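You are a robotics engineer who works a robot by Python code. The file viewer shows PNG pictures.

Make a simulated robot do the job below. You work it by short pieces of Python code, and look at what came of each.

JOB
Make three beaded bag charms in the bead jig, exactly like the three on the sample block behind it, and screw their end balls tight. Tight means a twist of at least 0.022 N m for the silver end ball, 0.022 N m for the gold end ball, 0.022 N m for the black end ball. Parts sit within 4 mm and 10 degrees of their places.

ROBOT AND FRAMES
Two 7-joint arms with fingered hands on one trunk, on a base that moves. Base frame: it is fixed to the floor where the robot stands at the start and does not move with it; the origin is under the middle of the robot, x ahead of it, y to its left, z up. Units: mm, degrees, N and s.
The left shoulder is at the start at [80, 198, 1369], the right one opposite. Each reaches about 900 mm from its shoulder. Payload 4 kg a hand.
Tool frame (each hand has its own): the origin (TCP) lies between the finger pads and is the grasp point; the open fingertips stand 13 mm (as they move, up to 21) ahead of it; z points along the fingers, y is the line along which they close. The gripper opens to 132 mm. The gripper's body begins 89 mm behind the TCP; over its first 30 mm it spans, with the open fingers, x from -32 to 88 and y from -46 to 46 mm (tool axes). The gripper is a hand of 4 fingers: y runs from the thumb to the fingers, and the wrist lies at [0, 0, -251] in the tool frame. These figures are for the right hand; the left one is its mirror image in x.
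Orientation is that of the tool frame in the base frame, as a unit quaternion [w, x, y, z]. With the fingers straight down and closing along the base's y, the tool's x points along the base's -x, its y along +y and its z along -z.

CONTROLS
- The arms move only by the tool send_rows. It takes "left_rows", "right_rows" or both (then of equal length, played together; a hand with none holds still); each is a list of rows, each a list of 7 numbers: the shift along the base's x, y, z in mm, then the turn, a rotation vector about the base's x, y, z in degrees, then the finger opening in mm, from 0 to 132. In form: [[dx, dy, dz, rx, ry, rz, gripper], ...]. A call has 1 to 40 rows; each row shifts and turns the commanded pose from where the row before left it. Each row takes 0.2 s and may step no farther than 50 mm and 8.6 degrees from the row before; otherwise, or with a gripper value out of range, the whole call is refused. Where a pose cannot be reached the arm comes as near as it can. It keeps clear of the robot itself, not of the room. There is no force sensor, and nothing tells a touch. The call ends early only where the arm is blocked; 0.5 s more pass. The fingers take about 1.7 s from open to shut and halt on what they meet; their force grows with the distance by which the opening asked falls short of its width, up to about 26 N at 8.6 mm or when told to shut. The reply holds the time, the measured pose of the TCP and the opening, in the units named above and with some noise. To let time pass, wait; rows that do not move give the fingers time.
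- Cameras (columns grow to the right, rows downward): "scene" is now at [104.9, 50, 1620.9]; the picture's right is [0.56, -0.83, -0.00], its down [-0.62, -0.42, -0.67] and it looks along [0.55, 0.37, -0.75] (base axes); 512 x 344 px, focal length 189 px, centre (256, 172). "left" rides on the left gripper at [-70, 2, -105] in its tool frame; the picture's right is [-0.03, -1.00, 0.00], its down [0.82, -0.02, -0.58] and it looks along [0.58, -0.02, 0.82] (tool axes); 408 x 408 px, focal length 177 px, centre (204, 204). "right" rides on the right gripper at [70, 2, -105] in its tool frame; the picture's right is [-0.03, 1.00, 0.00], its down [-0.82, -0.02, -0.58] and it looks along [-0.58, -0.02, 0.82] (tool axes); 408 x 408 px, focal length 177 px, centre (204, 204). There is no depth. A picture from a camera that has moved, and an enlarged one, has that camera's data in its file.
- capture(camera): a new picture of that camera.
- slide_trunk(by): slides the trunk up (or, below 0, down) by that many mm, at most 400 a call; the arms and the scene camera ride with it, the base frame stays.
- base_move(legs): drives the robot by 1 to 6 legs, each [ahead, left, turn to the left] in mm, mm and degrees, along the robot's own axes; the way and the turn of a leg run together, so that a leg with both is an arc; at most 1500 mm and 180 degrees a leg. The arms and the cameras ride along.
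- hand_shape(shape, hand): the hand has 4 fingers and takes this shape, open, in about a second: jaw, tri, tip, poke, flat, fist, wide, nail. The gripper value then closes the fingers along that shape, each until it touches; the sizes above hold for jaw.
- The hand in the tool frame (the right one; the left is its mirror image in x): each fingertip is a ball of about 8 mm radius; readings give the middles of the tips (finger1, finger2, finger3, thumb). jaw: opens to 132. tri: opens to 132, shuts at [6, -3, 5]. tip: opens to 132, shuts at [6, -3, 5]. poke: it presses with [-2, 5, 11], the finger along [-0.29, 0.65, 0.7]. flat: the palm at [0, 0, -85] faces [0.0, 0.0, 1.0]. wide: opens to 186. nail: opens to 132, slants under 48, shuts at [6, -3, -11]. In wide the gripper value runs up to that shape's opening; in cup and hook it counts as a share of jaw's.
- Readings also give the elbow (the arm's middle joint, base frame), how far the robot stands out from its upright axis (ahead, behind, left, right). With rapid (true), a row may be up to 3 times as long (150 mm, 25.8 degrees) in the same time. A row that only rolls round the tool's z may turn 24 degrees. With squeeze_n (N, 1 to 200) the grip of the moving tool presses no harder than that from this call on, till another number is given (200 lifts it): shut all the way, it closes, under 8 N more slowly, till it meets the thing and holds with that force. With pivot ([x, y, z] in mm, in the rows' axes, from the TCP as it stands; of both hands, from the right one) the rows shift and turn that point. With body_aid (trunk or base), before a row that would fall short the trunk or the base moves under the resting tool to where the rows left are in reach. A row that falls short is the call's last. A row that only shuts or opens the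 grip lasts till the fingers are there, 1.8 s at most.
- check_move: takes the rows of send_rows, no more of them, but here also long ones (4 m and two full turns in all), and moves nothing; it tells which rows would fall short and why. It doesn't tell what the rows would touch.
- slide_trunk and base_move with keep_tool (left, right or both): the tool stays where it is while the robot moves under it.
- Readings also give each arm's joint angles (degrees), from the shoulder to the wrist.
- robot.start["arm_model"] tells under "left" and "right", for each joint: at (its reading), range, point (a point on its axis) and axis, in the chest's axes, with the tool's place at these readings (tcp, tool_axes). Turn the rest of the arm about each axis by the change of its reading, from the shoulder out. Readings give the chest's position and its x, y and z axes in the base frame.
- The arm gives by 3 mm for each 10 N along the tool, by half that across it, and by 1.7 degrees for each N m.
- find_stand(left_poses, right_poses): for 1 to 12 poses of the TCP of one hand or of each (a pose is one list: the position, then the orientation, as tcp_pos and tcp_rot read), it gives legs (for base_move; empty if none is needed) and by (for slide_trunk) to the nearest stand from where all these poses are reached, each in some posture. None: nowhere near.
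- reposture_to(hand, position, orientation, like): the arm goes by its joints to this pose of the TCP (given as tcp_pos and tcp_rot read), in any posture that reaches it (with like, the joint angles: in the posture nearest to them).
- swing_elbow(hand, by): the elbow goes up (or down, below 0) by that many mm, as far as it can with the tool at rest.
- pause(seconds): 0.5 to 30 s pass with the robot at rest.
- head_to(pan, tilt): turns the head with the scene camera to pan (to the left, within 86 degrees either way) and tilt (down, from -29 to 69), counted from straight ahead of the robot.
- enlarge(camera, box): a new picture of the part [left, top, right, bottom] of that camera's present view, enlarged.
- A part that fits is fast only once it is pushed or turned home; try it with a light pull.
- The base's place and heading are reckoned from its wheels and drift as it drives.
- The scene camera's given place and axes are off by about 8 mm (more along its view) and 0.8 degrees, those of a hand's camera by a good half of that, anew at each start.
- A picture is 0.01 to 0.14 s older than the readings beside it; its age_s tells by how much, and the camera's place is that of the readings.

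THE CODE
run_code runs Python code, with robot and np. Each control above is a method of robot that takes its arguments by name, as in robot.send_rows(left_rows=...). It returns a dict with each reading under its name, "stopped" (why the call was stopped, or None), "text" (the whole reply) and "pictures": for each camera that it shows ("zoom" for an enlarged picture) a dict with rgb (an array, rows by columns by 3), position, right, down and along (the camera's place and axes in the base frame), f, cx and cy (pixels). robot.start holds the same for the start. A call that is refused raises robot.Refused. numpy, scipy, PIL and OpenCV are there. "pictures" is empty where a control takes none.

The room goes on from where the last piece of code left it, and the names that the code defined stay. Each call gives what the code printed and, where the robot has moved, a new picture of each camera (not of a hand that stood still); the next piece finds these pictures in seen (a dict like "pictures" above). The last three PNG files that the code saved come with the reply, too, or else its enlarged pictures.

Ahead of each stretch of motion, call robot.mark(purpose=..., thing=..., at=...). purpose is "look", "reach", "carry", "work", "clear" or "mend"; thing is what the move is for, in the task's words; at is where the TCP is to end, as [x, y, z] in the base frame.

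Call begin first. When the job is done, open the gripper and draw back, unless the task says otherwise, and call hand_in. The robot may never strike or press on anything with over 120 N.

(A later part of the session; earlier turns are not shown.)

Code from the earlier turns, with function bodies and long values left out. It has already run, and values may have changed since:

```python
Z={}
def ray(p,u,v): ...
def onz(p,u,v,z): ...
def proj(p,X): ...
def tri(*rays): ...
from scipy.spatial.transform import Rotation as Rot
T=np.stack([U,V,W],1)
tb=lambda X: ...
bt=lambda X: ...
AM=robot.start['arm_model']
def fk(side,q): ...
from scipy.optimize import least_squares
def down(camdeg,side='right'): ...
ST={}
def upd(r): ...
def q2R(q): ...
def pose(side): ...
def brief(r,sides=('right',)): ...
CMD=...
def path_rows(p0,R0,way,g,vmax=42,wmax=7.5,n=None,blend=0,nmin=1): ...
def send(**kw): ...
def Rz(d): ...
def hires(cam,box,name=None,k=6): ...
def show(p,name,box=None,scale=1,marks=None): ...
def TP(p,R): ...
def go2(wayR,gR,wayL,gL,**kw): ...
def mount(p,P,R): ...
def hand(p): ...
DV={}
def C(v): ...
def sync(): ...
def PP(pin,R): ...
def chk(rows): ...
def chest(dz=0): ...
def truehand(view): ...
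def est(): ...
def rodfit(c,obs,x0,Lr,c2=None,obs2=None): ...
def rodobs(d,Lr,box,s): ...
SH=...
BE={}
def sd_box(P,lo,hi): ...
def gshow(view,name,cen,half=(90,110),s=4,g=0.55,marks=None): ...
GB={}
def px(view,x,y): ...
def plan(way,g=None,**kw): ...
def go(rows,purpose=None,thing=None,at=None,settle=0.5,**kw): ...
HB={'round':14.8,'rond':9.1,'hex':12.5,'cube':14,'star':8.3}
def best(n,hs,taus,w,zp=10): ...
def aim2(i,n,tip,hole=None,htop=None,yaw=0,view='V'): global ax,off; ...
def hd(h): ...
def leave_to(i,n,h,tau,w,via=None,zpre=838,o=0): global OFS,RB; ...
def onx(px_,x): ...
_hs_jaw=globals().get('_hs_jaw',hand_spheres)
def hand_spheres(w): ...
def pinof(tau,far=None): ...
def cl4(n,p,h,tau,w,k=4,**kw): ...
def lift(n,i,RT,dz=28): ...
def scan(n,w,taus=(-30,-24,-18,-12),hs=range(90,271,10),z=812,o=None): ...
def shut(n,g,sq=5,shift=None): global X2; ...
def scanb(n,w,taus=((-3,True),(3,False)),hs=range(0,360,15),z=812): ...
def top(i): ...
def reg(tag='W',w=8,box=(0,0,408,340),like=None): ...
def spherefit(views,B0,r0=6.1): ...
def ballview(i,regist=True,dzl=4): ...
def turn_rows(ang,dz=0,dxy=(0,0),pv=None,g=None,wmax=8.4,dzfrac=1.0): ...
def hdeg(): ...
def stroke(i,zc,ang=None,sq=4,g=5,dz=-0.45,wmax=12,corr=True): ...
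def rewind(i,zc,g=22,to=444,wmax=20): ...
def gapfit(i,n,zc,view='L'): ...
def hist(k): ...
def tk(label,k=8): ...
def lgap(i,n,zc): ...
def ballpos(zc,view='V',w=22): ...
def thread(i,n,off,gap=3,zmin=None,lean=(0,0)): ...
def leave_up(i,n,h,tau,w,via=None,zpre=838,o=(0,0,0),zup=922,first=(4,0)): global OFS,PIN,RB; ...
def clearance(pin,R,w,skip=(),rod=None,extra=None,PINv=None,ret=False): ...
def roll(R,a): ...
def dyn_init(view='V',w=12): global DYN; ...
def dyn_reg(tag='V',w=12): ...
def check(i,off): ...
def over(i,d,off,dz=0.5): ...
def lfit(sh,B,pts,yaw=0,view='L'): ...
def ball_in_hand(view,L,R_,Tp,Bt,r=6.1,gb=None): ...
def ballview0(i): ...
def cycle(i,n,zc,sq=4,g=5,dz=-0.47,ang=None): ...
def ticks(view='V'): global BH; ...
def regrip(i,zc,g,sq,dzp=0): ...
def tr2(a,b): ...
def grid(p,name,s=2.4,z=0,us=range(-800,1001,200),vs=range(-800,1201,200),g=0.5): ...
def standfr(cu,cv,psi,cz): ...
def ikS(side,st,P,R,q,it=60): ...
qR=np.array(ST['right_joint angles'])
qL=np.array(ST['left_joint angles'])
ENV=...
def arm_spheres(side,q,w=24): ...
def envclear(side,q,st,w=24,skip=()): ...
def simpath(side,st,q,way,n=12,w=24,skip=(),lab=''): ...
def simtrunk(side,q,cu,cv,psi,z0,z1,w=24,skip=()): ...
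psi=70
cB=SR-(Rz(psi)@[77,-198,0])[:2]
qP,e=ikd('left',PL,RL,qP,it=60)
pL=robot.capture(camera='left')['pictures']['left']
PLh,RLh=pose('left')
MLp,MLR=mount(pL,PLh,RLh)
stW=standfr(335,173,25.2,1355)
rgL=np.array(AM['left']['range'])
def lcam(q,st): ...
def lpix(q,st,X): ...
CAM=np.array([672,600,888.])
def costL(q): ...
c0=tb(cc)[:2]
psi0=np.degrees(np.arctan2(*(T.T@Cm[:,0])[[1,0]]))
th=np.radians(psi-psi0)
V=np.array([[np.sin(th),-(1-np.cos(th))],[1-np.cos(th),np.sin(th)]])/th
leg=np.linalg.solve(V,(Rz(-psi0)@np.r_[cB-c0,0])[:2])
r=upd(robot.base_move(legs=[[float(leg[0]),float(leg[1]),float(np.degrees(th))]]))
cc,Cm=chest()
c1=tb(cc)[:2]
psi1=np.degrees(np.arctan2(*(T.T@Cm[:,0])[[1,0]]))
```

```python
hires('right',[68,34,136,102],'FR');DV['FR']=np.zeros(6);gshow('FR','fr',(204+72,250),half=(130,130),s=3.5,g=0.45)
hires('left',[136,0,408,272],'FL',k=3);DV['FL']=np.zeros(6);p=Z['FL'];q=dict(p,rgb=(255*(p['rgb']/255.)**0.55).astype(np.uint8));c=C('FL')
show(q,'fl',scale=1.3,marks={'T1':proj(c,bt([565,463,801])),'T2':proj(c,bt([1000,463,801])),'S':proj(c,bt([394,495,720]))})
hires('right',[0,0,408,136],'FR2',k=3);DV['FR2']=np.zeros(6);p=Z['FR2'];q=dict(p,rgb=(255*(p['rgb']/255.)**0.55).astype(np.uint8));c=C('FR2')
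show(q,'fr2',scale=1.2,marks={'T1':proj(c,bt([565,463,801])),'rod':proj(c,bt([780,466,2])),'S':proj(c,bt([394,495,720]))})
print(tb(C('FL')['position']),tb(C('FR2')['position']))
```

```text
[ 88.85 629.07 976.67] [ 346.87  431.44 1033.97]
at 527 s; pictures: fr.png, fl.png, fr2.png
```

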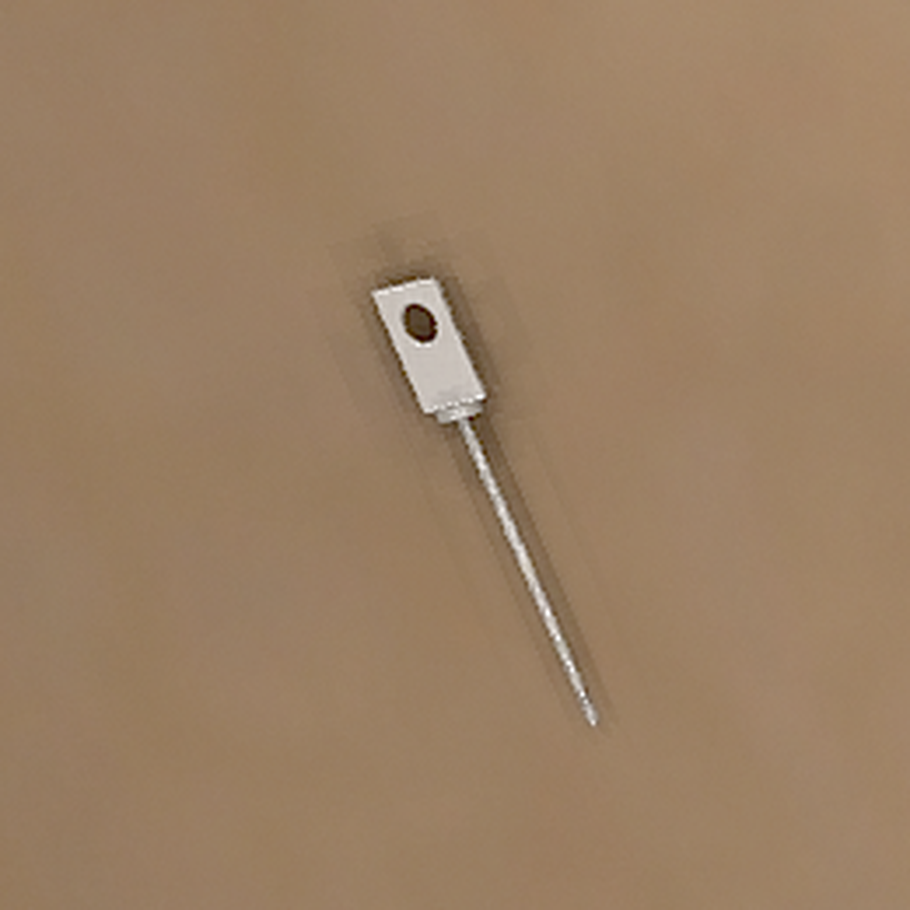

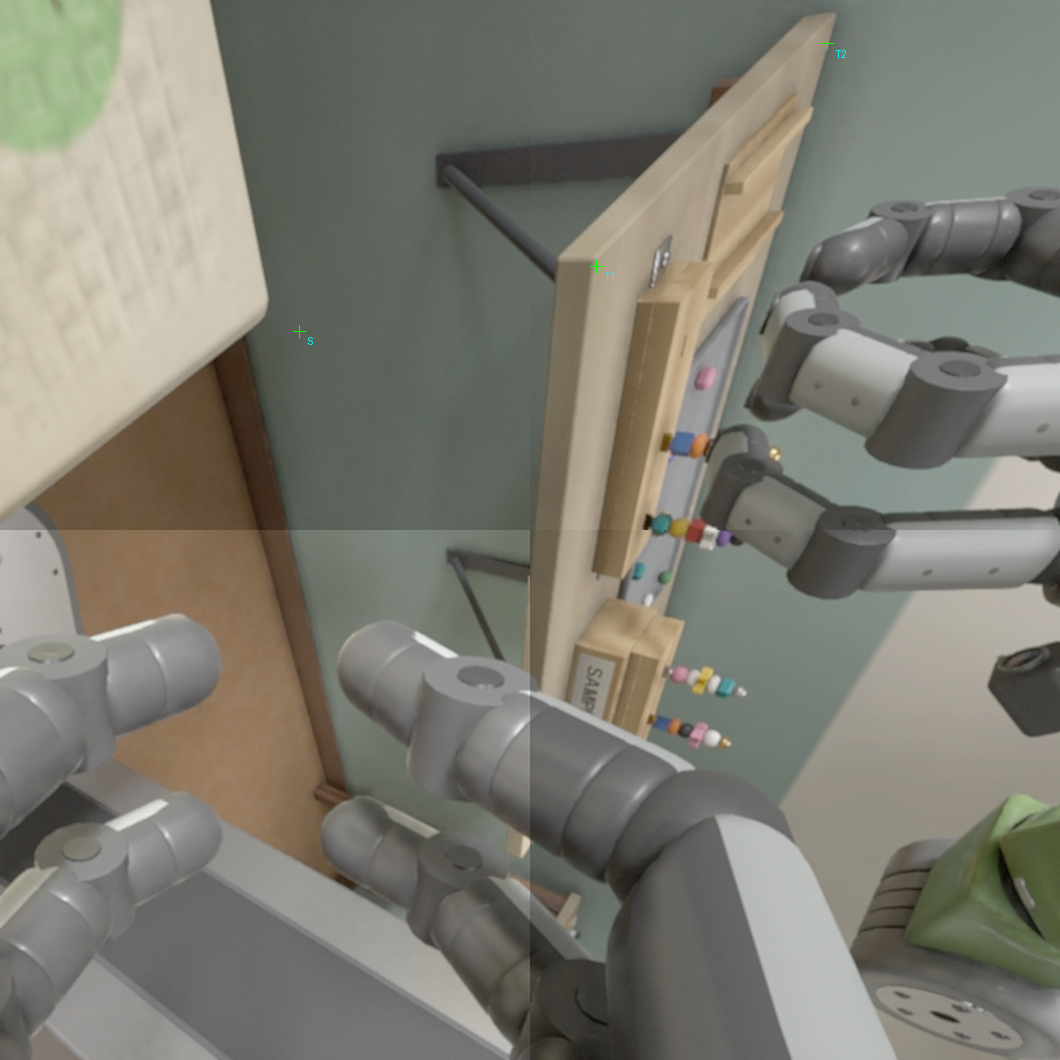

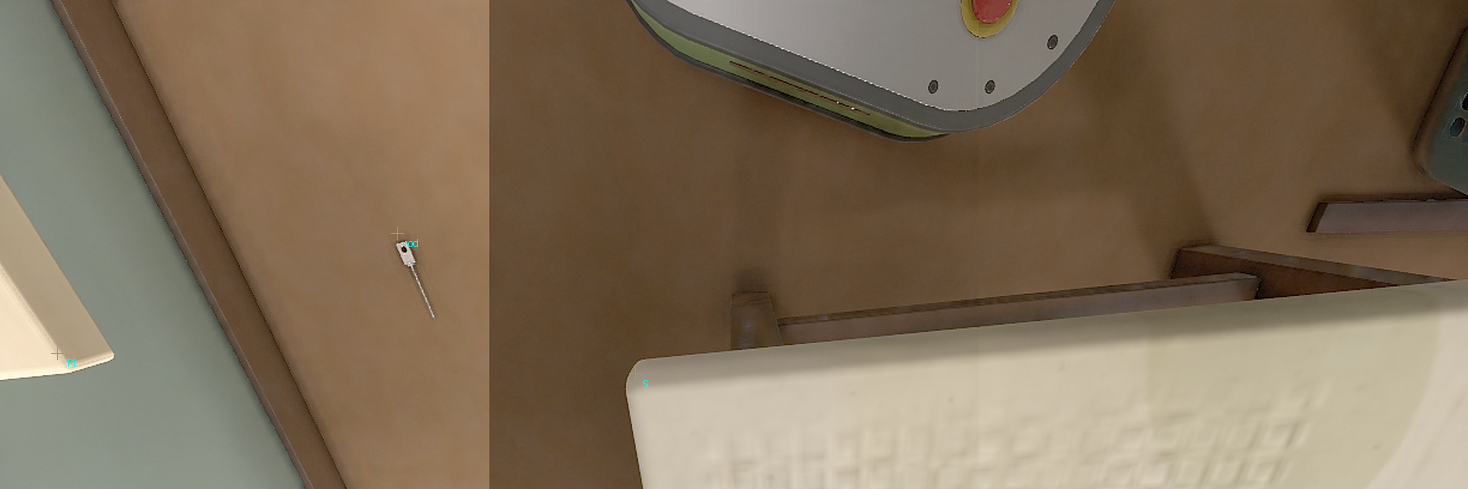

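```python
cR=C('FR');cR2=C('FR2');cL=C('FL')
pts={k:tb(onz(cR,*px('FR',*a),4)) for k,a in dict(a=(372,292),b=(436,278),sa=(424,412),sb=(487,398),eye=(420,323),base=(463,420),tip=(596,727)).items()}
for k,v in pts.items(): print(k,v)
e0=(pts['a']+pts['b'])/2;d=pts['tip']-e0;print('end',e0,'len',np.linalg.norm(d),'heading',np.degrees(np.arctan2(d[1],d[0])))
X=tri(ray(cL,268/1.3,303/1.3),ray(cR2,630/1.2,385/1.2));print('side corner',tb(X[0]),X[1])
X=tri(ray(cL,590/1.3,260/1.3),ray(cR2,68/1.2,373/1.2));print('top corner',tb(X[0]),X[1])
def onplane(c,x,y,k,val):
    o,d=ray(c,x,y);o=tb(o);d=T.T@d;return o+d*(val-o[k])/d[k]
b0=onplane(cL,447/1.3,174/1.3,0,1005);print('bracket foot',b0,'strut',onplane(cL,555/1.3,272/1.3,1,b0[1]),'plate top',onplane(cL,680/1.3,150/1.3,0,1005))
print('wall foot',tb(onz(cR2,345/1.2,489/1.2,0)),tb(onz(cR2,112/1.2,0,0)))
print('leg2',tb(onz(cR2,1185/1.2,250/1.2,0)),'leg1',tb(onz(cR2,750/1.2,293/1.2,0)),'basket',tb(onz(cR2,1420/1.2,160/1.2,0)),'slat',[np.round(tb(onz(cR2,1315/1.2,215/1.2,z))) for z in(0,200,400,600)])
print('side edge',[np.round(tb(onz(cR2,x/1.2,y/1.2,700))) for x,y in((640,358),(1000,322),(1468,279))])
hires('right',[272,0,408,136],'FR3',k=6);p=Z['FR3'];q=dict(p,rgb=(255*(p['rgb']/255.)**0.45).astype(np.uint8));show(q,'fr3',scale=1)
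hires('left',[0,136,272,408],'FL2',k=3);p=Z['FL2'];q=dict(p,rgb=(255*(p['rgb']/255.)**0.45).astype(np.uint8));show(q,'fl2',scale=1.2)
```

```text
a [784.85 476.86   4.  ]
b [769.82 475.22   4.  ]
sa [781.84 498.4    4.  ]
sb [766.78 496.68   4.  ]
eye [776.45 482.77   4.  ]
base [773.68 500.29   4.  ]
tip [765.1 559.1   4. ]
end [777.34 476.04   4.  ] len 83.95430688663676 heading 98.38337067780735
side corner [400.74 504.28 696.38] [0.06299718975281508, 0.06299718975285769]
top corner [567.15 467.31 797.34] [2.206914643104868, 2.2069146431048345]
bracket foot [1005.    397.87  455.56] strut [740.82 397.87 703.01] plate top [1005.    402.87  702.09]
wall foot [995.57 779.86   0.  ] [1007.02  256.36    0.  ]
leg2 [-230.36  537.28    0.  ] leg1 [333.24 553.17   0.  ] basket [-477.07  463.88    0.  ] slat [array([-379.,  510.,    0.]), array([-239.,  495.,  200.]), array([-98., 480., 400.]), array([ 42., 464., 600.])]
side edge [array([394., 493., 700.]), array([232., 487., 700.]), array([ 35., 482., 700.])]
at 527 s; pictures: fr3.png, fl2.png
```

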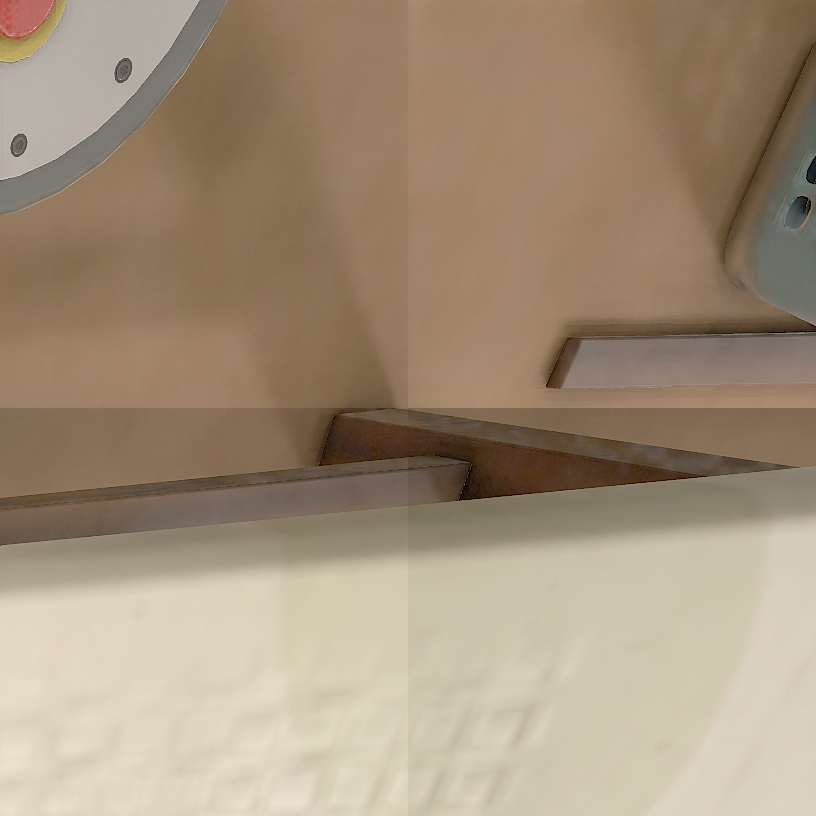

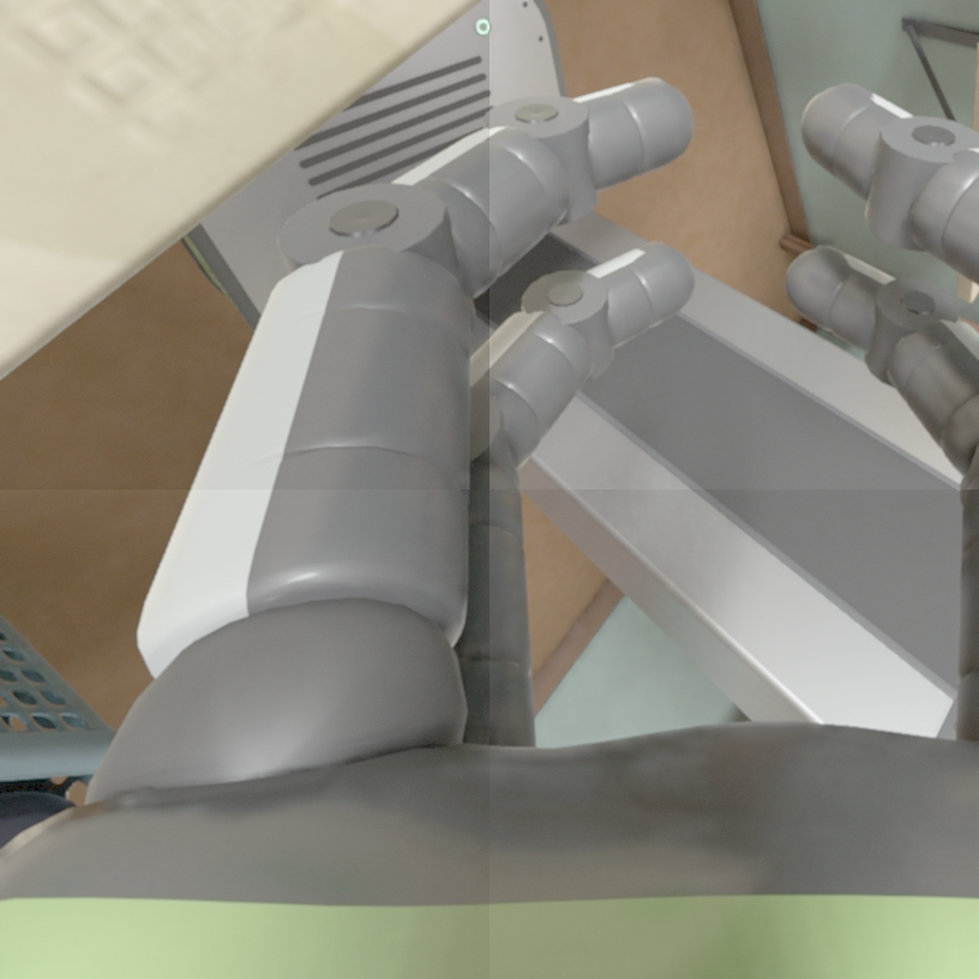

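```python
ENV['side']=([-420,474,630],[200,1500,755]);ENV['side2']=([200,486,630],[402,1500,755]);ENV['wall']=([990,-2000,0],[1200,3000,2500])
for j,u_ in enumerate(range(660,1000,30)): ENV['br%d'%j]=([u_,385,455+(1005-u_-30)*0.936-12],[u_+30,412,775])
qR=np.array(ST['right_joint angles']);qL=np.array(ST['left_joint angles'])
stB=lambda z:standfr(*c1,psi1,z)
FOLD=(np.array([455,392,915.]),down(275))
q1=simpath('right',stB(1432),qR,[FOLD],lab='fold');simtrunk('right',q1,*c1,psi1,1432,832)
REACH=[((560,445,305),down(335)),((680,490,298),down(392)),((772,511,290),down(448))]
q2=simpath('right',stB(832),q1,REACH,lab='reach');simtrunk('right',q2,*c1,psi1,832,632)
q3=simpath('right',stB(632),q2,[((772,511.6,-2),down(458.4))],lab='down',skip=('floor',))
qP2=np.array([100,-42,72,81,121,147,149.]);simtrunk('left',qP2,*c1,psi1,1432,632)
def jway(side,q0,q1,n=6):
    cc,Cm=chest();P0,R0=pose(side);Pm,Rm,_,_=fk(side,q0);dP=P0-(cc+Cm@Pm);dR=R0@(Cm@Rm).T;out=[]
    for s in np.linspace(0,1,n+1)[1:]:
        P,R,_,_=fk(side,q0+(q1-q0)*s);out.append((cc+Cm@P+dP*(1-s),Rot.from_rotvec(Rot.from_matrix(dR).as_rotvec()*(1-s)).as_matrix()@Cm@R))
    return out
wl=jway('left',qL,qP2);print([np.round(tb(p)) for p,_ in wl])
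print(min(min(envclear('left',qL+(qP2-qL)*s,stB(1432)).values()) for s in np.linspace(0,1,15)))
CMD['left']=[*pose('left'),19];sync()
a,b=go2([TP(*FOLD)],24,wl,19,blend=0.8,vmax=40);print(len(a));print(robot.check_move(right_rows=a,left_rows=b)['text'])
```

```text
fold right [-10. -39.  34. 108. 133. 130.  30.] err 0.0 [('stuff', 129), ('top', 143), ('side2', 173), ('samp', 199)]
trunk 1432 832 right [('top', 43), ('side2', 48), ('base', 98), ('leg', 104)]
reach right [  28.   11.   39.   39.  146.  107. -168.] err 0.0 [('top', 45), ('br4', 49), ('br5', 49), ('br3', 53)]
trunk 832 632 right [('top', 42), ('br4', 49), ('br5', 49), ('br3', 53)]
down right [  28.   24.   21.   26.  156.   84. -168.] err 0.0 [('top', 48), ('base', 106), ('stuff', 127), ('samp', 134)]
trunk 1432 632 left [('side', 46), ('base', 56), ('stretch', 117), ('side2', 140)]
[array([ 67., 549., 915.]), array([-10., 546., 922.]), array([-85., 522., 935.]), array([-153.,  477.,  953.]), array([-208.,  414.,  976.]), array([-245.,  337., 1005.])]
131.65012822274343
14
every row is in reach
left fingertips at the last pose, as now bent (base frame): [[-382.0, 218.0, 1000.0], [-357.0, 191.0, 1000.0], [-331.0, 216.0, 1001.0], [-355.0, 242.0, 1001.0]]
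right fingertips at the last pose, as now bent (base frame): [[259.0, 511.0, 926.0], [242.0, 543.0, 926.0], [278.0, 561.0, 925.0], [294.0, 529.0, 926.0]]
at 527 s; pictures: scene
```

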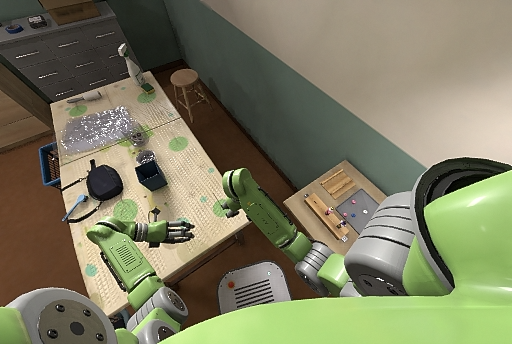

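```python
robot.mark(purpose='mend',thing='silver rod on the floor',at=[float(x) for x in bt(FOLD[0])])
r=send(right_rows=a,left_rows=b);brief(r,('right','left'));print(r['stands out'],tb(r['right_elbow']),tb(r['left_elbow']))
qR=np.array(ST['right_joint angles']);qL=np.array(ST['left_joint angles'])
simtrunk('right',qR,*c1,psi1,1432,832);simtrunk('left',qL,*c1,psi1,1432,632)
hires('scene',[0,172,512,344],'SF2',k=2);p=Z['SF2'];q=dict(p,rgb=(255*(p['rgb']/255.)**0.55).astype(np.uint8));show(q,'sf',scale=1.4)
```

```text
t 531.0 stopped None chest [131.5, 225.5, 1433.5]
right [268.6, 535.2, 915.8] [0.0, 0.854, -0.52, 0.001] open 23.5 q [-9.6, -39.4, 34.9, 107.6, 133.3, 129.5, 30.1]
   tips [[18.1, 19.7, -10.6], [-18.1, 20.0, -11.1], [-17.9, -19.8, -10.7], [18.3, -20.7, -11.0]]
left [-356.5, 218.3, 1005.7] [-0.008, 0.916, -0.402, 0.007] open 19.1 q [99.9, -37.7, 64.6, 87.1, 114.6, 154.5, 142.7]
   tips [[-18.6, 18.2, 5.3], [17.7, 17.8, 5.4], [17.7, -18.1, 5.6], [-17.5, -18.5, 5.0]]
[358.0, 275.0, 558.0, 276.0] [ 409.12   88.47 1130.8 ] [  38.48  295.94 1168.6 ]
trunk 1432 832 right [('top', 42), ('side2', 49), ('base', 98), ('leg', 105)]
trunk 1432 632 left [('base', 42), ('side', 46), ('stretch', 117), ('side2', 141)]
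at 531 s; pictures: scene, right, left, sf.png
```

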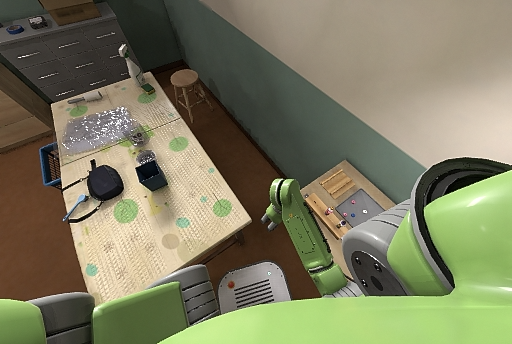

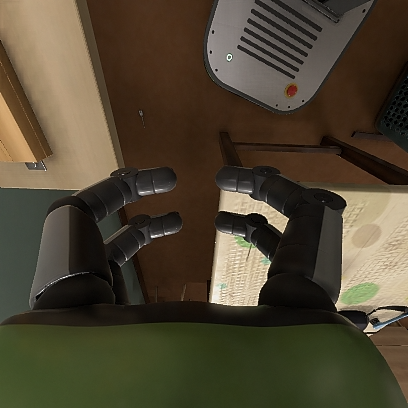

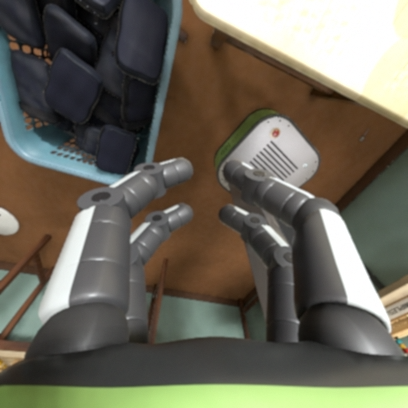

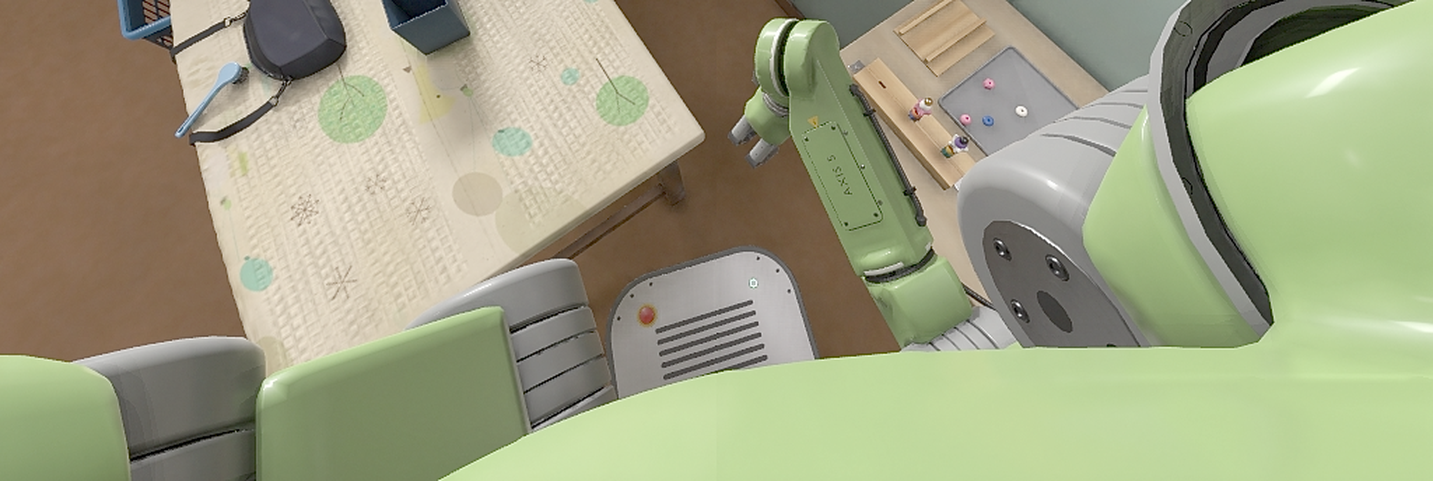

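```python
p=seen['left'];p['cam']='left';c=C(p);print(tb(c['position']))
for x,y in((181,10),(165,90),(143,168)):
    print([np.round(tb(onz(c,x,y,z))) for z in(300,450,600)])
print('side',[np.round(tb(onz(c,x,y,700))) for x,y in((197,12),(300,70),(405,125))])
```

```text
[-275.12  402.75 1109.35]
[array([-388.,  542.,  300.]), array([-367.,  516.,  450.]), array([-346.,  490.,  600.])]
[array([-381.,  316.,  300.]), array([-362.,  332.,  450.]), array([-342.,  348.,  600.])]
[array([-400.,  -35.,  300.]), array([-377.,   46.,  450.]), array([-354.,  127.,  600.])]
side [array([-308.,  480.,  700.]), array([-104.,  482.,  700.]), array([178., 491., 700.])]
at 531 s; pictures: none, as the robot has not moved
```

```python
print([np.round(tb(onz(Z['l0'],497/2.4,635/2.4,z))) for z in(300,450,600)])
ENV['basket']=([-900,0,0],[-355,540,520])
robot.mark(purpose='mend',thing='silver rod on the floor',at=[float(x) for x in bt([455,392,315])])
r=upd(robot.slide_trunk(by=-300));brief(r,('right','left'))
```

```text
[array([-555.,  656.,  300.]), array([-360.,  585.,  450.]), array([-165.,  514.,  600.])]
t 535.3 stopped None chest [131.7, 225.6, 1132.0]
right [269.0, 533.8, 615.2] [0.0, 0.854, -0.52, 0.001] open 23.5 q [-9.6, -38.5, 33.1, 108.8, 132.8, 130.2, 29.6]
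   tips [[18.1, 19.7, -10.6], [-18.1, 20.0, -11.1], [-17.9, -19.8, -10.7], [18.3, -20.7, -11.0]]
left [-356.7, 217.1, 706.1] [-0.008, 0.916, -0.402, 0.007] open 19.1 q [99.9, -38.4, 65.9, 86.2, 115.6, 153.3, 143.7]
   tips [[-18.6, 18.2, 5.3], [17.7, 17.8, 5.4], [17.7, -18.1, 5.6], [-17.5, -18.5, 5.0]]
at 535 s; pictures: scene, right, left
```

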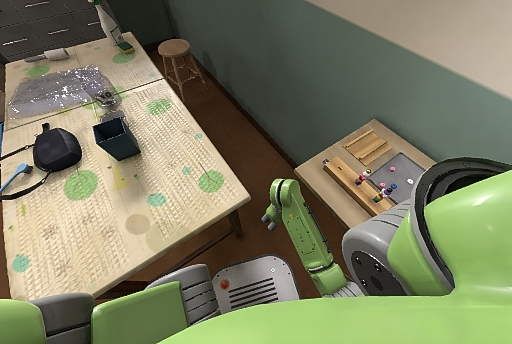

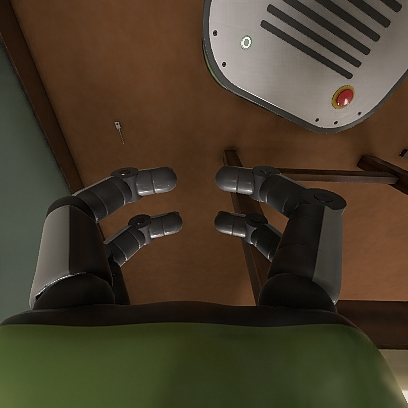

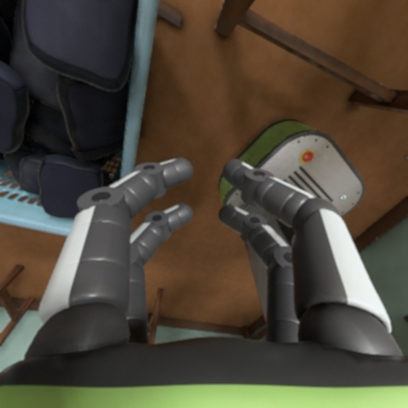

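```python
p2=seen['left'];p2['cam']='left';c2=C(p2)
for z in(400,450,500): print(z,[np.round(tb(onz(c2,x,y,z)))[:2] for x,y in((159,2),(147,80),(134,160))],[np.round(tb(onz(c,x,y,z)))[:2] for x,y in((181,10),(165,90))])
um=max(tb(onz(c2,x,y,480))[0] for x,y in((159,2),(147,80),(134,160)))
if um<-340:
    r=upd(robot.slide_trunk(by=-300));brief(r,('right','left'));print(r['stands out'])
```

```text
400 [array([-367.,  468.]), array([-365.,  361.]), array([-363.,  193.])] [array([-374.,  524.]), array([-368.,  327.])]
450 [array([-356.,  460.]), array([-354.,  366.]), array([-352.,  219.])] [array([-367.,  516.]), array([-362.,  332.])]
500 [array([-345.,  451.]), array([-343.,  371.]), array([-341.,  244.])] [array([-360.,  507.]), array([-355.,  338.])]
t 540.0 stopped None chest [132.2, 225.5, 833.2]
right [268.0, 536.6, 315.9] [0.0, 0.854, -0.52, 0.001] open 23.5 q [-9.7, -38.1, 32.7, 108.9, 132.8, 130.2, 29.7]
   tips [[18.1, 19.7, -10.6], [-18.1, 20.0, -11.1], [-17.9, -19.8, -10.7], [18.3, -20.7, -11.0]]
left [-357.1, 219.1, 407.2] [-0.008, 0.916, -0.402, 0.007] open 19.1 q [99.8, -38.1, 65.2, 86.6, 115.4, 153.6, 143.5]
   tips [[-18.6, 18.2, 5.3], [17.7, 17.8, 5.4], [17.7, -18.1, 5.6], [-17.5, -18.5, 5.0]]
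[358.0, 275.0, 558.0, 276.0]
at 540 s; pictures: scene, right, left
```

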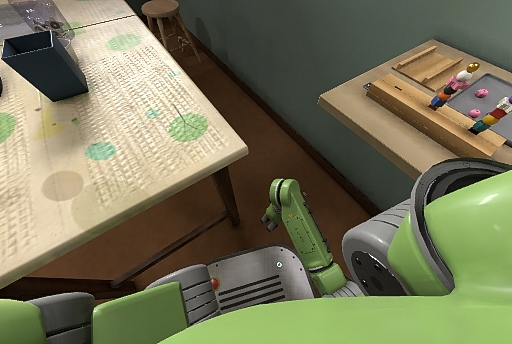

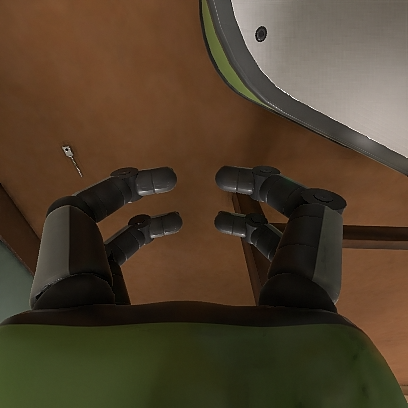

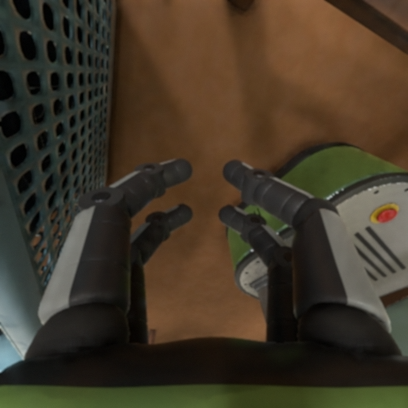

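```python
hires('right',[40,125,108,193],'FR');DV['FR']=np.zeros(6);gshow('FR','fr',(195,215),half=(150,150),s=3,g=0.45)
sync();qR=np.array(ST['right_joint angles'])
REACH=[((560,445,298),down(335)),((680,490,280),down(392)),((772,511,268),down(450))]
q2=simpath('right',stB(832),qR,REACH,lab='reach');simtrunk('right',q2,*c1,psi1,832,632)
rows=path_rows(*CMD['right'][:2],[TP(*x) for x in REACH],24,blend=1.5,wmax=8.2);print(len(rows),chk(rows))
```

```text
reach right [  28.   14.   30.   42.  147.  104. -169.] err 0.0 [('top', 45), ('br5', 59), ('br4', 62), ('side2', 68)]
trunk 832 632 right [('top', 42), ('br5', 59), ('br4', 62), ('br6', 68)]
23 True
at 540 s; pictures: scene, fr.png
```

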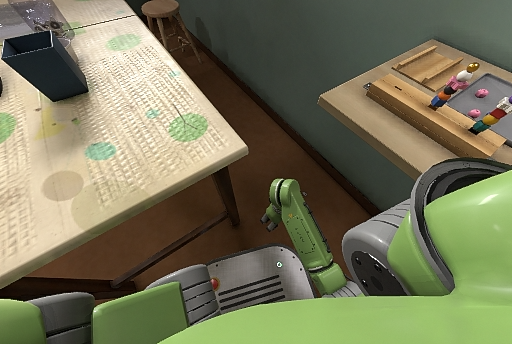

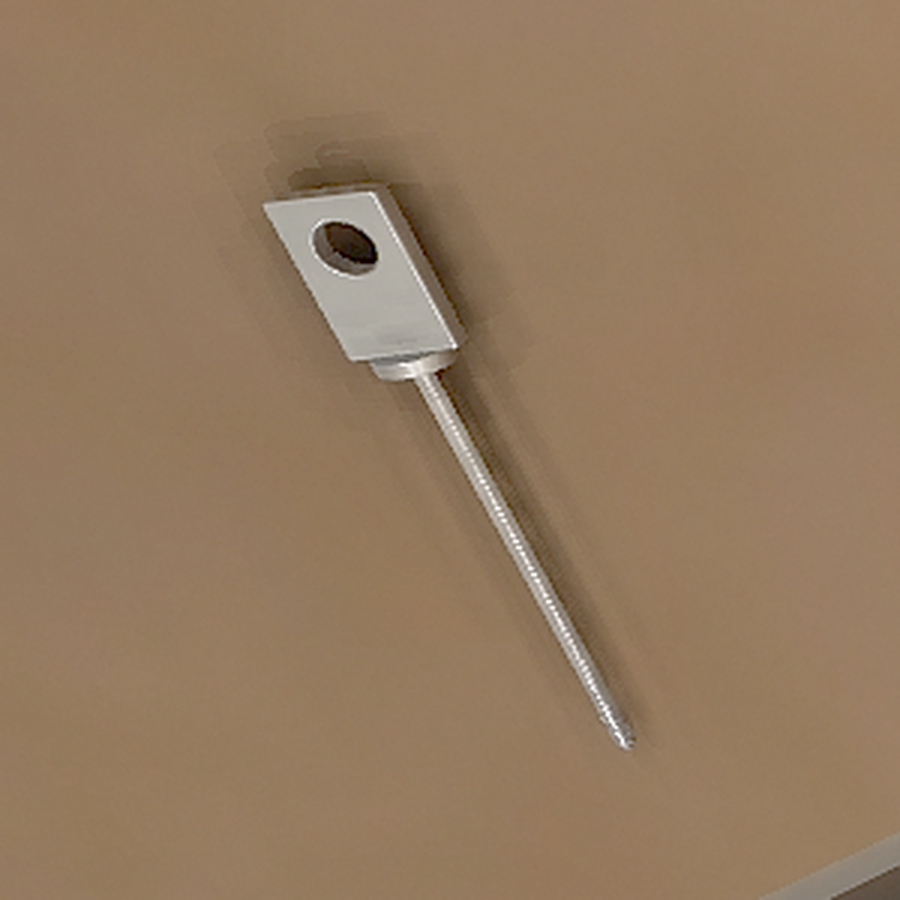

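```python
Lr=83.3;bx=GB['FR']
ob=rodobs(dict(b=(264,205),a=(375,191),sb=(350,361),sa=(459,346),eye=(345,247),tip=(628,748)),Lr,bx[:2],bx[2])
ro,rR=rodfit(C('FR'),ob,(np.array([777,476,4.]),Rz(98)),Lr)
col=ro+rR[:,0]*22.3;o=tb(C('FR')['position']);k=(4.65-o[2])/(col[2]-o[2]);ro2=o+(ro-o)*k;print('collar',col,'end on floor',ro2,'heading',np.degrees(np.arctan2(rR[1,0],rR[0,0])))
tg=ro2+rR[:,0]*36;tg[2]=268;print(tg)
REACH[-1]=(tg,down(450));rows=path_rows(*CMD['right'][:2],[TP(*x) for x in REACH],24,blend=1.5,wmax=8.2)
PIN=pinof(-1);print(PIN)
r=go(rows,'mend','silver rod on the floor',bt(np.r_[tg[:2],0]));print(r['chest position'],tb(r['right_elbow']))
```

```text
rod fit rms 0.34 end [771.64 472.49   8.85] axis [-0.12  0.99 -0.06] width [-0.96 -0.13 -0.24] tip [761.93 555.07   3.83] sd [4.88 2.44 6.39 3.33 1.73 1.11]
collar [769.04 494.6    7.51] end on floor [773.81 473.53   6.  ] heading 96.7083487403244
[769.61 509.21 268.  ]
[-18.   0. -11.]
t 545.6 rows 23 read [769.55 492.01 277.53] est [769.61 491.21 279.  ] open 23.5 q [28.0, 13.1, 32.0, 40.5, 148.0, 103.0, -168.5]
[132.1, 226.8, 834.2] [554.08 300.12 576.5 ]
at 546 s; pictures: scene, right
```

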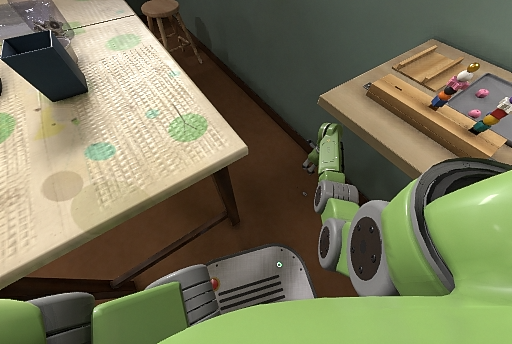

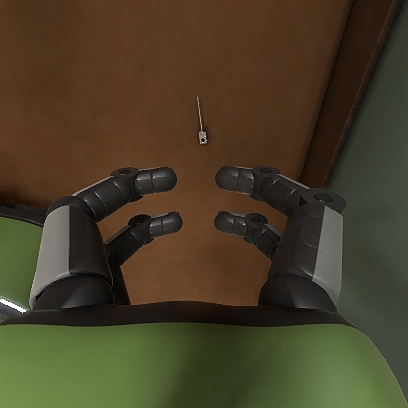

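```python
hires('right',[168,86,236,154],'FS');DV['FS']=np.zeros(6);gshow('FS','fs',(204,204),half=(120,165),s=3,g=0.45)
```

```text
at 546 s; pictures: fs.png
```

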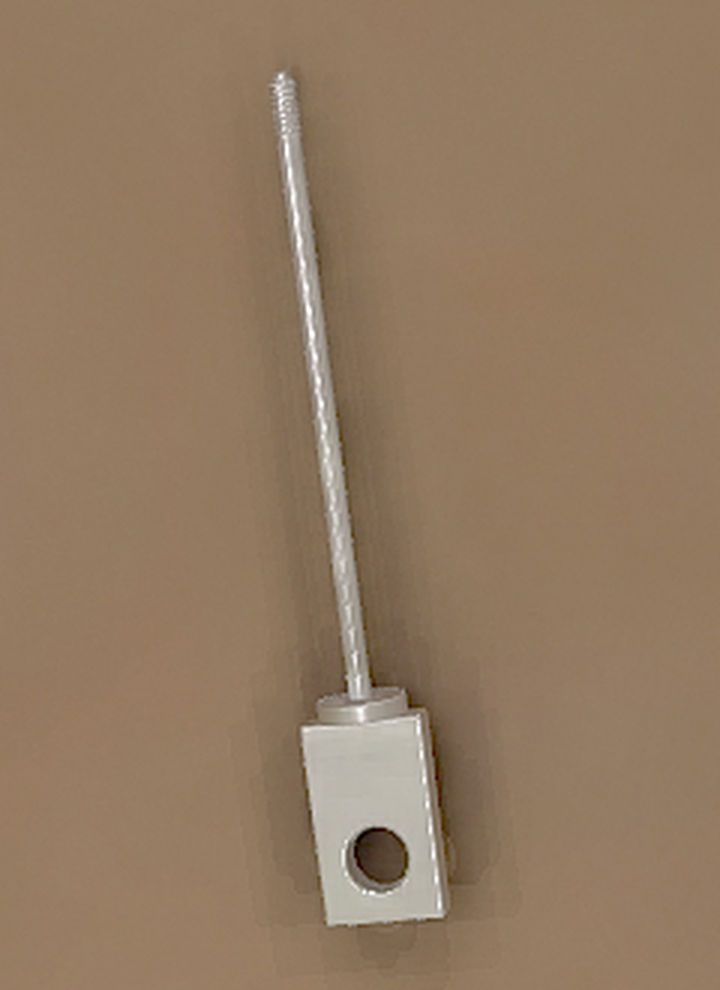

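```python
bx2=GB['FS'];ob2=rodobs(dict(a=(329,925),b=(442,916),sa=(302,728),sb=(421,714),eye=(375,860),tip=(282,70),base=(357,700)),Lr,bx2[:2],bx2[2])
ro,rR=rodfit(C('FS'),ob2,(ro2,rR),Lr)
def fit2(obs_views,x0):
    def f(x):
        R=x0[1]@Rot.from_rotvec(np.radians(x[3:6])).as_matrix();o=x0[0]+x[:3];res=[]
        for j,(v,ob_) in enumerate(obs_views):
            sh=x[6+3*j:9+3*j];res+=[proj(C(v),bt(o+sh+R@np.array(X,float)))-uv for X,uv in ob_]+[sh/1.5]
        return np.concatenate(res)
    s=least_squares(f,np.zeros(6+3*len(obs_views)));R=x0[1]@Rot.from_rotvec(np.radians(s.x[3:6])).as_matrix();o=x0[0]+s.x[:3]
    print('rms %.2f'%np.sqrt((s.fun**2).mean()),'end',o,'collar',o+R[:,0]*22.3,'tip',o+R[:,0]*Lr,'heading %.1f pitch %.1f roll %.1f'%(np.degrees(np.arctan2(R[1,0],R[0,0])),np.degrees(np.arcsin(R[2,0])),np.degrees(np.arcsin(R[2,1]))),s.x[6:]);return o,R
ro,rR=fit2([('FR',ob),('FS',ob2)],(ro,rR))
```

```text
rod fit rms 0.58 end [772.35 472.84   8.62] axis [-0.12  0.99 -0.12] width [-0.98 -0.14 -0.17] tip [762.58 554.98  -1.22] sd [0.25 0.52 2.61 5.61 3.46 1.  ]
rms 0.51 end [772.3  472.77   7.83] collar [769.69 494.88   6.49] tip [762.54 555.35   2.83] heading 96.7 pitch -3.4 roll -12.3 [-0.11  0.03  0.25  0.11 -0.03 -0.25]
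at 546 s; pictures: none, as the robot has not moved
```

```python
gshow('SF','sf',(620,570),half=(200,130),s=3.5,g=0.7)
PLo=np.array([332.1,661.2,912.3]);RLo=q2R([0.156,-0.338,0.842,-0.391]);cs=C('SF')
mk={'%d,%d'%(x,z):proj(cs,PLo+RLo@[x,0,z]) for x in(-70,0,35,60) for z in(0,-89,-138,-180,-251)}
gshow('SF','sf',(620,570),half=(200,130),s=3.5,g=0.7,marks=mk)
print({n:np.round(b['off'],1) for n,b in BE.items() if 'off' in b},HB,{k:v['w'] for k,v in SH.items()})
print(RLo.T@(cs['position']-PLo))
```

```text
{'orange': array([ 0.3, -1. , -4.2]), 'purple': array([ 0.1,  0.1, -3.8]), 'pstar': array([ 0.2,  2.2, -3.8]), 'gold': array([ 0.2, -0.4, -3.4]), 'blackR': array([ 0.5, -0.2, -2.6]), 'whiteR': array([ 0.1,  0.1, -2.5]), 'red': array([-0.3, -0.6, -3.8]), 'wstar': array([ 0.7,  0.7, -3.6]), 'blueC': array([-1.1,  2.4, -3.9]), 'black': array([-0.7, -0.2, -3.7])} {'round': 14.8, 'rond': 9.1, 'hex': 12.5, 'cube': 14, 'star': 8.3, 'ball': 12.0} {'round': 16.6, 'rond': 17.6, 'ball': 12.5, 'cube': 14, 'hex': 16.5, 'star': 22}
[ 220.79 -715.57 -321.27]
at 546 s; pictures: sf.png
```

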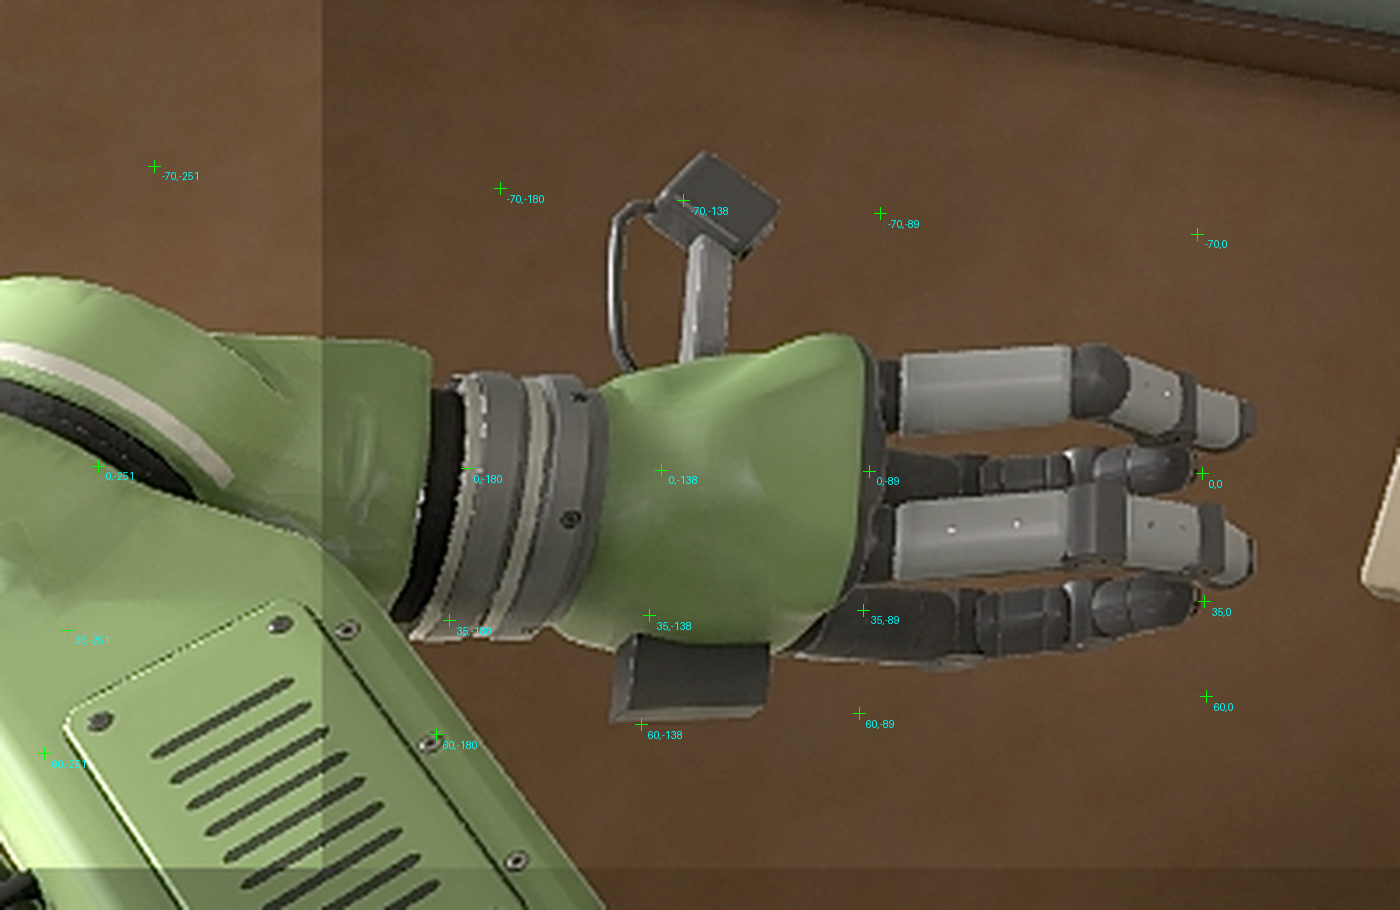

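```python
qR=np.array(ST['right_joint angles']);qL=np.array(ST['left_joint angles'])
simtrunk('right',qR,*c1,psi1,833,628);simtrunk('left',qL,*c1,psi1,833,628)
r=upd(robot.slide_trunk(by=-205));brief(r,('right','left'))
print(sync())
hires('right',[136,68,272,204],'FT');DV['FT']=np.zeros(6);c=C('FT');gshow('FT','ft',proj(c,bt(ro+rR[:,0]*40)),half=(150,330),s=1.5,g=0.5,marks={'end':proj(c,bt(ro)),'tip':proj(c,bt(ro+rR[:,0]*Lr))})
```

```text
trunk 833 628 right [('top', 42), ('br5', 59), ('br4', 62), ('floor', 64)]
trunk 833 628 left [('base', 39), ('basket', 47), ('side', 77), ('stretch', 116)]
t 549.3 stopped None chest [131.9, 226.8, 630.4]
right [515.9, 766.8, 60.5] [-0.001, 0.553, 0.833, 0.001] open 23.5 q [28.1, 13.5, 31.5, 40.5, 148.1, 102.7, -168.5]
   tips [[18.1, 19.7, -10.6], [-18.1, 20.0, -11.1], [-17.9, -19.8, -10.7], [18.3, -20.7, -11.0]]
left [-356.0, 219.9, 201.2] [-0.008, 0.916, -0.402, 0.007] open 19.1 q [99.8, -38.0, 64.8, 86.7, 115.7, 153.2, 143.9]
   tips [[-18.6, 18.2, 5.3], [17.7, 17.8, 5.4], [17.7, -18.1, 5.6], [-17.5, -18.5, 5.0]]
(array([770.83, 490.55,  71.44]), array([[-0.,  1., -0.],
       [ 1.,  0.,  0.],
       [ 0., -0., -1.]]))
at 549 s; pictures: scene, right, left, ft.png
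```

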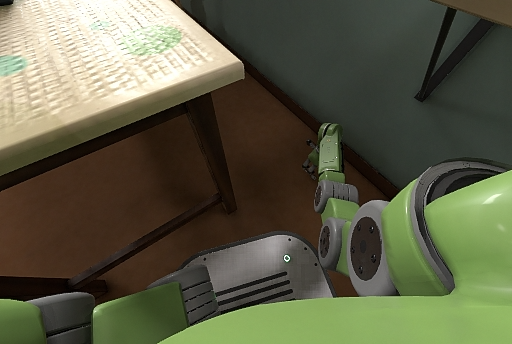

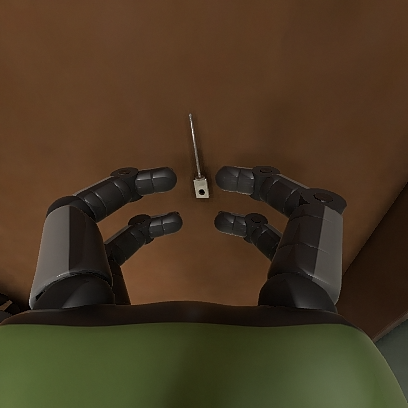

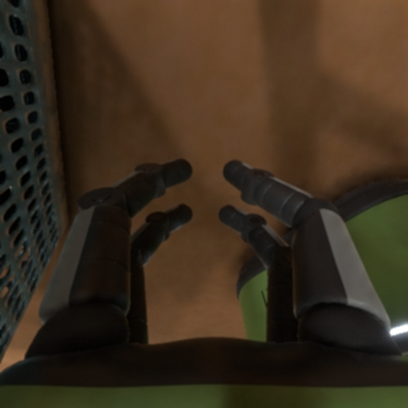

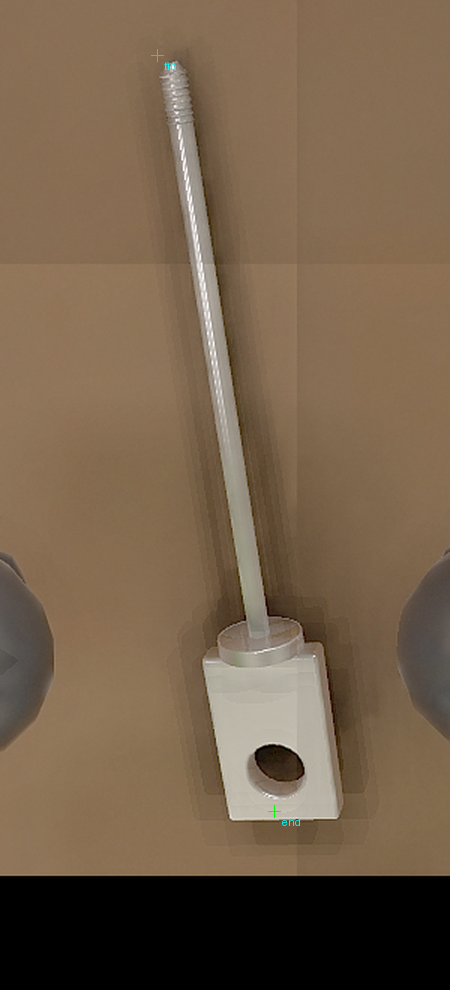

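```python
bx3=GB['FT'];ob3=rodobs(dict(a=(230,819),b=(335,818),sa=(203,659),sb=(314,657),eye=(276,771),tip=(173,62),base=(258,635)),Lr,bx3[:2],bx3[2])
ro3,rR3=rodfit(C('FT'),ob3,(ro,rR),Lr)
ro,rR=fit2([('FR',ob),('FS',ob2),('FT',ob3)],(ro,rR))
print(truehand('FT')[0]-hand('FT')[0],tb(truehand('FT')[0]+truehand('FT')[1]@PIN))
```

```text
rod fit rms 0.59 end [773.63 471.87   6.42] axis [-0.12  0.99 -0.09] width [-0.97 -0.14 -0.22] tip [763.75 554.26  -0.86] sd [0.1  0.18 0.36 1.6  1.05 0.37]
rms 0.57 end [772.85 472.55   7.11] collar [770.24 494.66   5.69] tip [763.12 555.11   1.79] heading 96.7 pitch -3.7 roll -12.2 [-0.31  0.43  0.57 -0.45  0.11  0.13  0.76 -0.54 -0.71]
[ 0.  0. -0.] [770.83 490.55  71.44]
at 549 s; pictures: none, as the robot has not moved
```

```python
rend=np.array([773.6,472.0,6.4]);RG=down(96.7);tgt=rend+rR[:,0]*18.3
rows=plan([(np.r_[tgt[:2],16],RG)],24,vmax=20)
r=go(rows,'reach','silver rod',PP(np.r_[tgt[:2],9],RG)[0]);print(r['chest position'])
print(sync())
hires('right',[136,68,272,272],'FU');DV['FU']=np.zeros(6);c=C('FU');gshow('FU','fu',proj(c,bt(rend+rR[:,0]*42)),half=(200,400),s=1.25,g=0.5,marks={'end':proj(c,bt(rend)),'pin':proj(c,bt(np.r_[est()[0][:2],5]))})
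```

```text
t 551.8 rows 5 read [771.   490.32  17.28] est [771.46 490.14  16.  ] open 23.5 q [27.8, 20.1, 21.2, 34.4, 153.4, 89.7, -169.1]
[131.9, 226.8, 630.4]
(array([770.25, 491.11,  19.66]), array([[-0.12,  0.99,  0.01],
       [ 0.99,  0.12, -0.  ],
       [-0.  ,  0.01, -1.  ]]))
at 552 s; pictures: scene, right, fu.png
```

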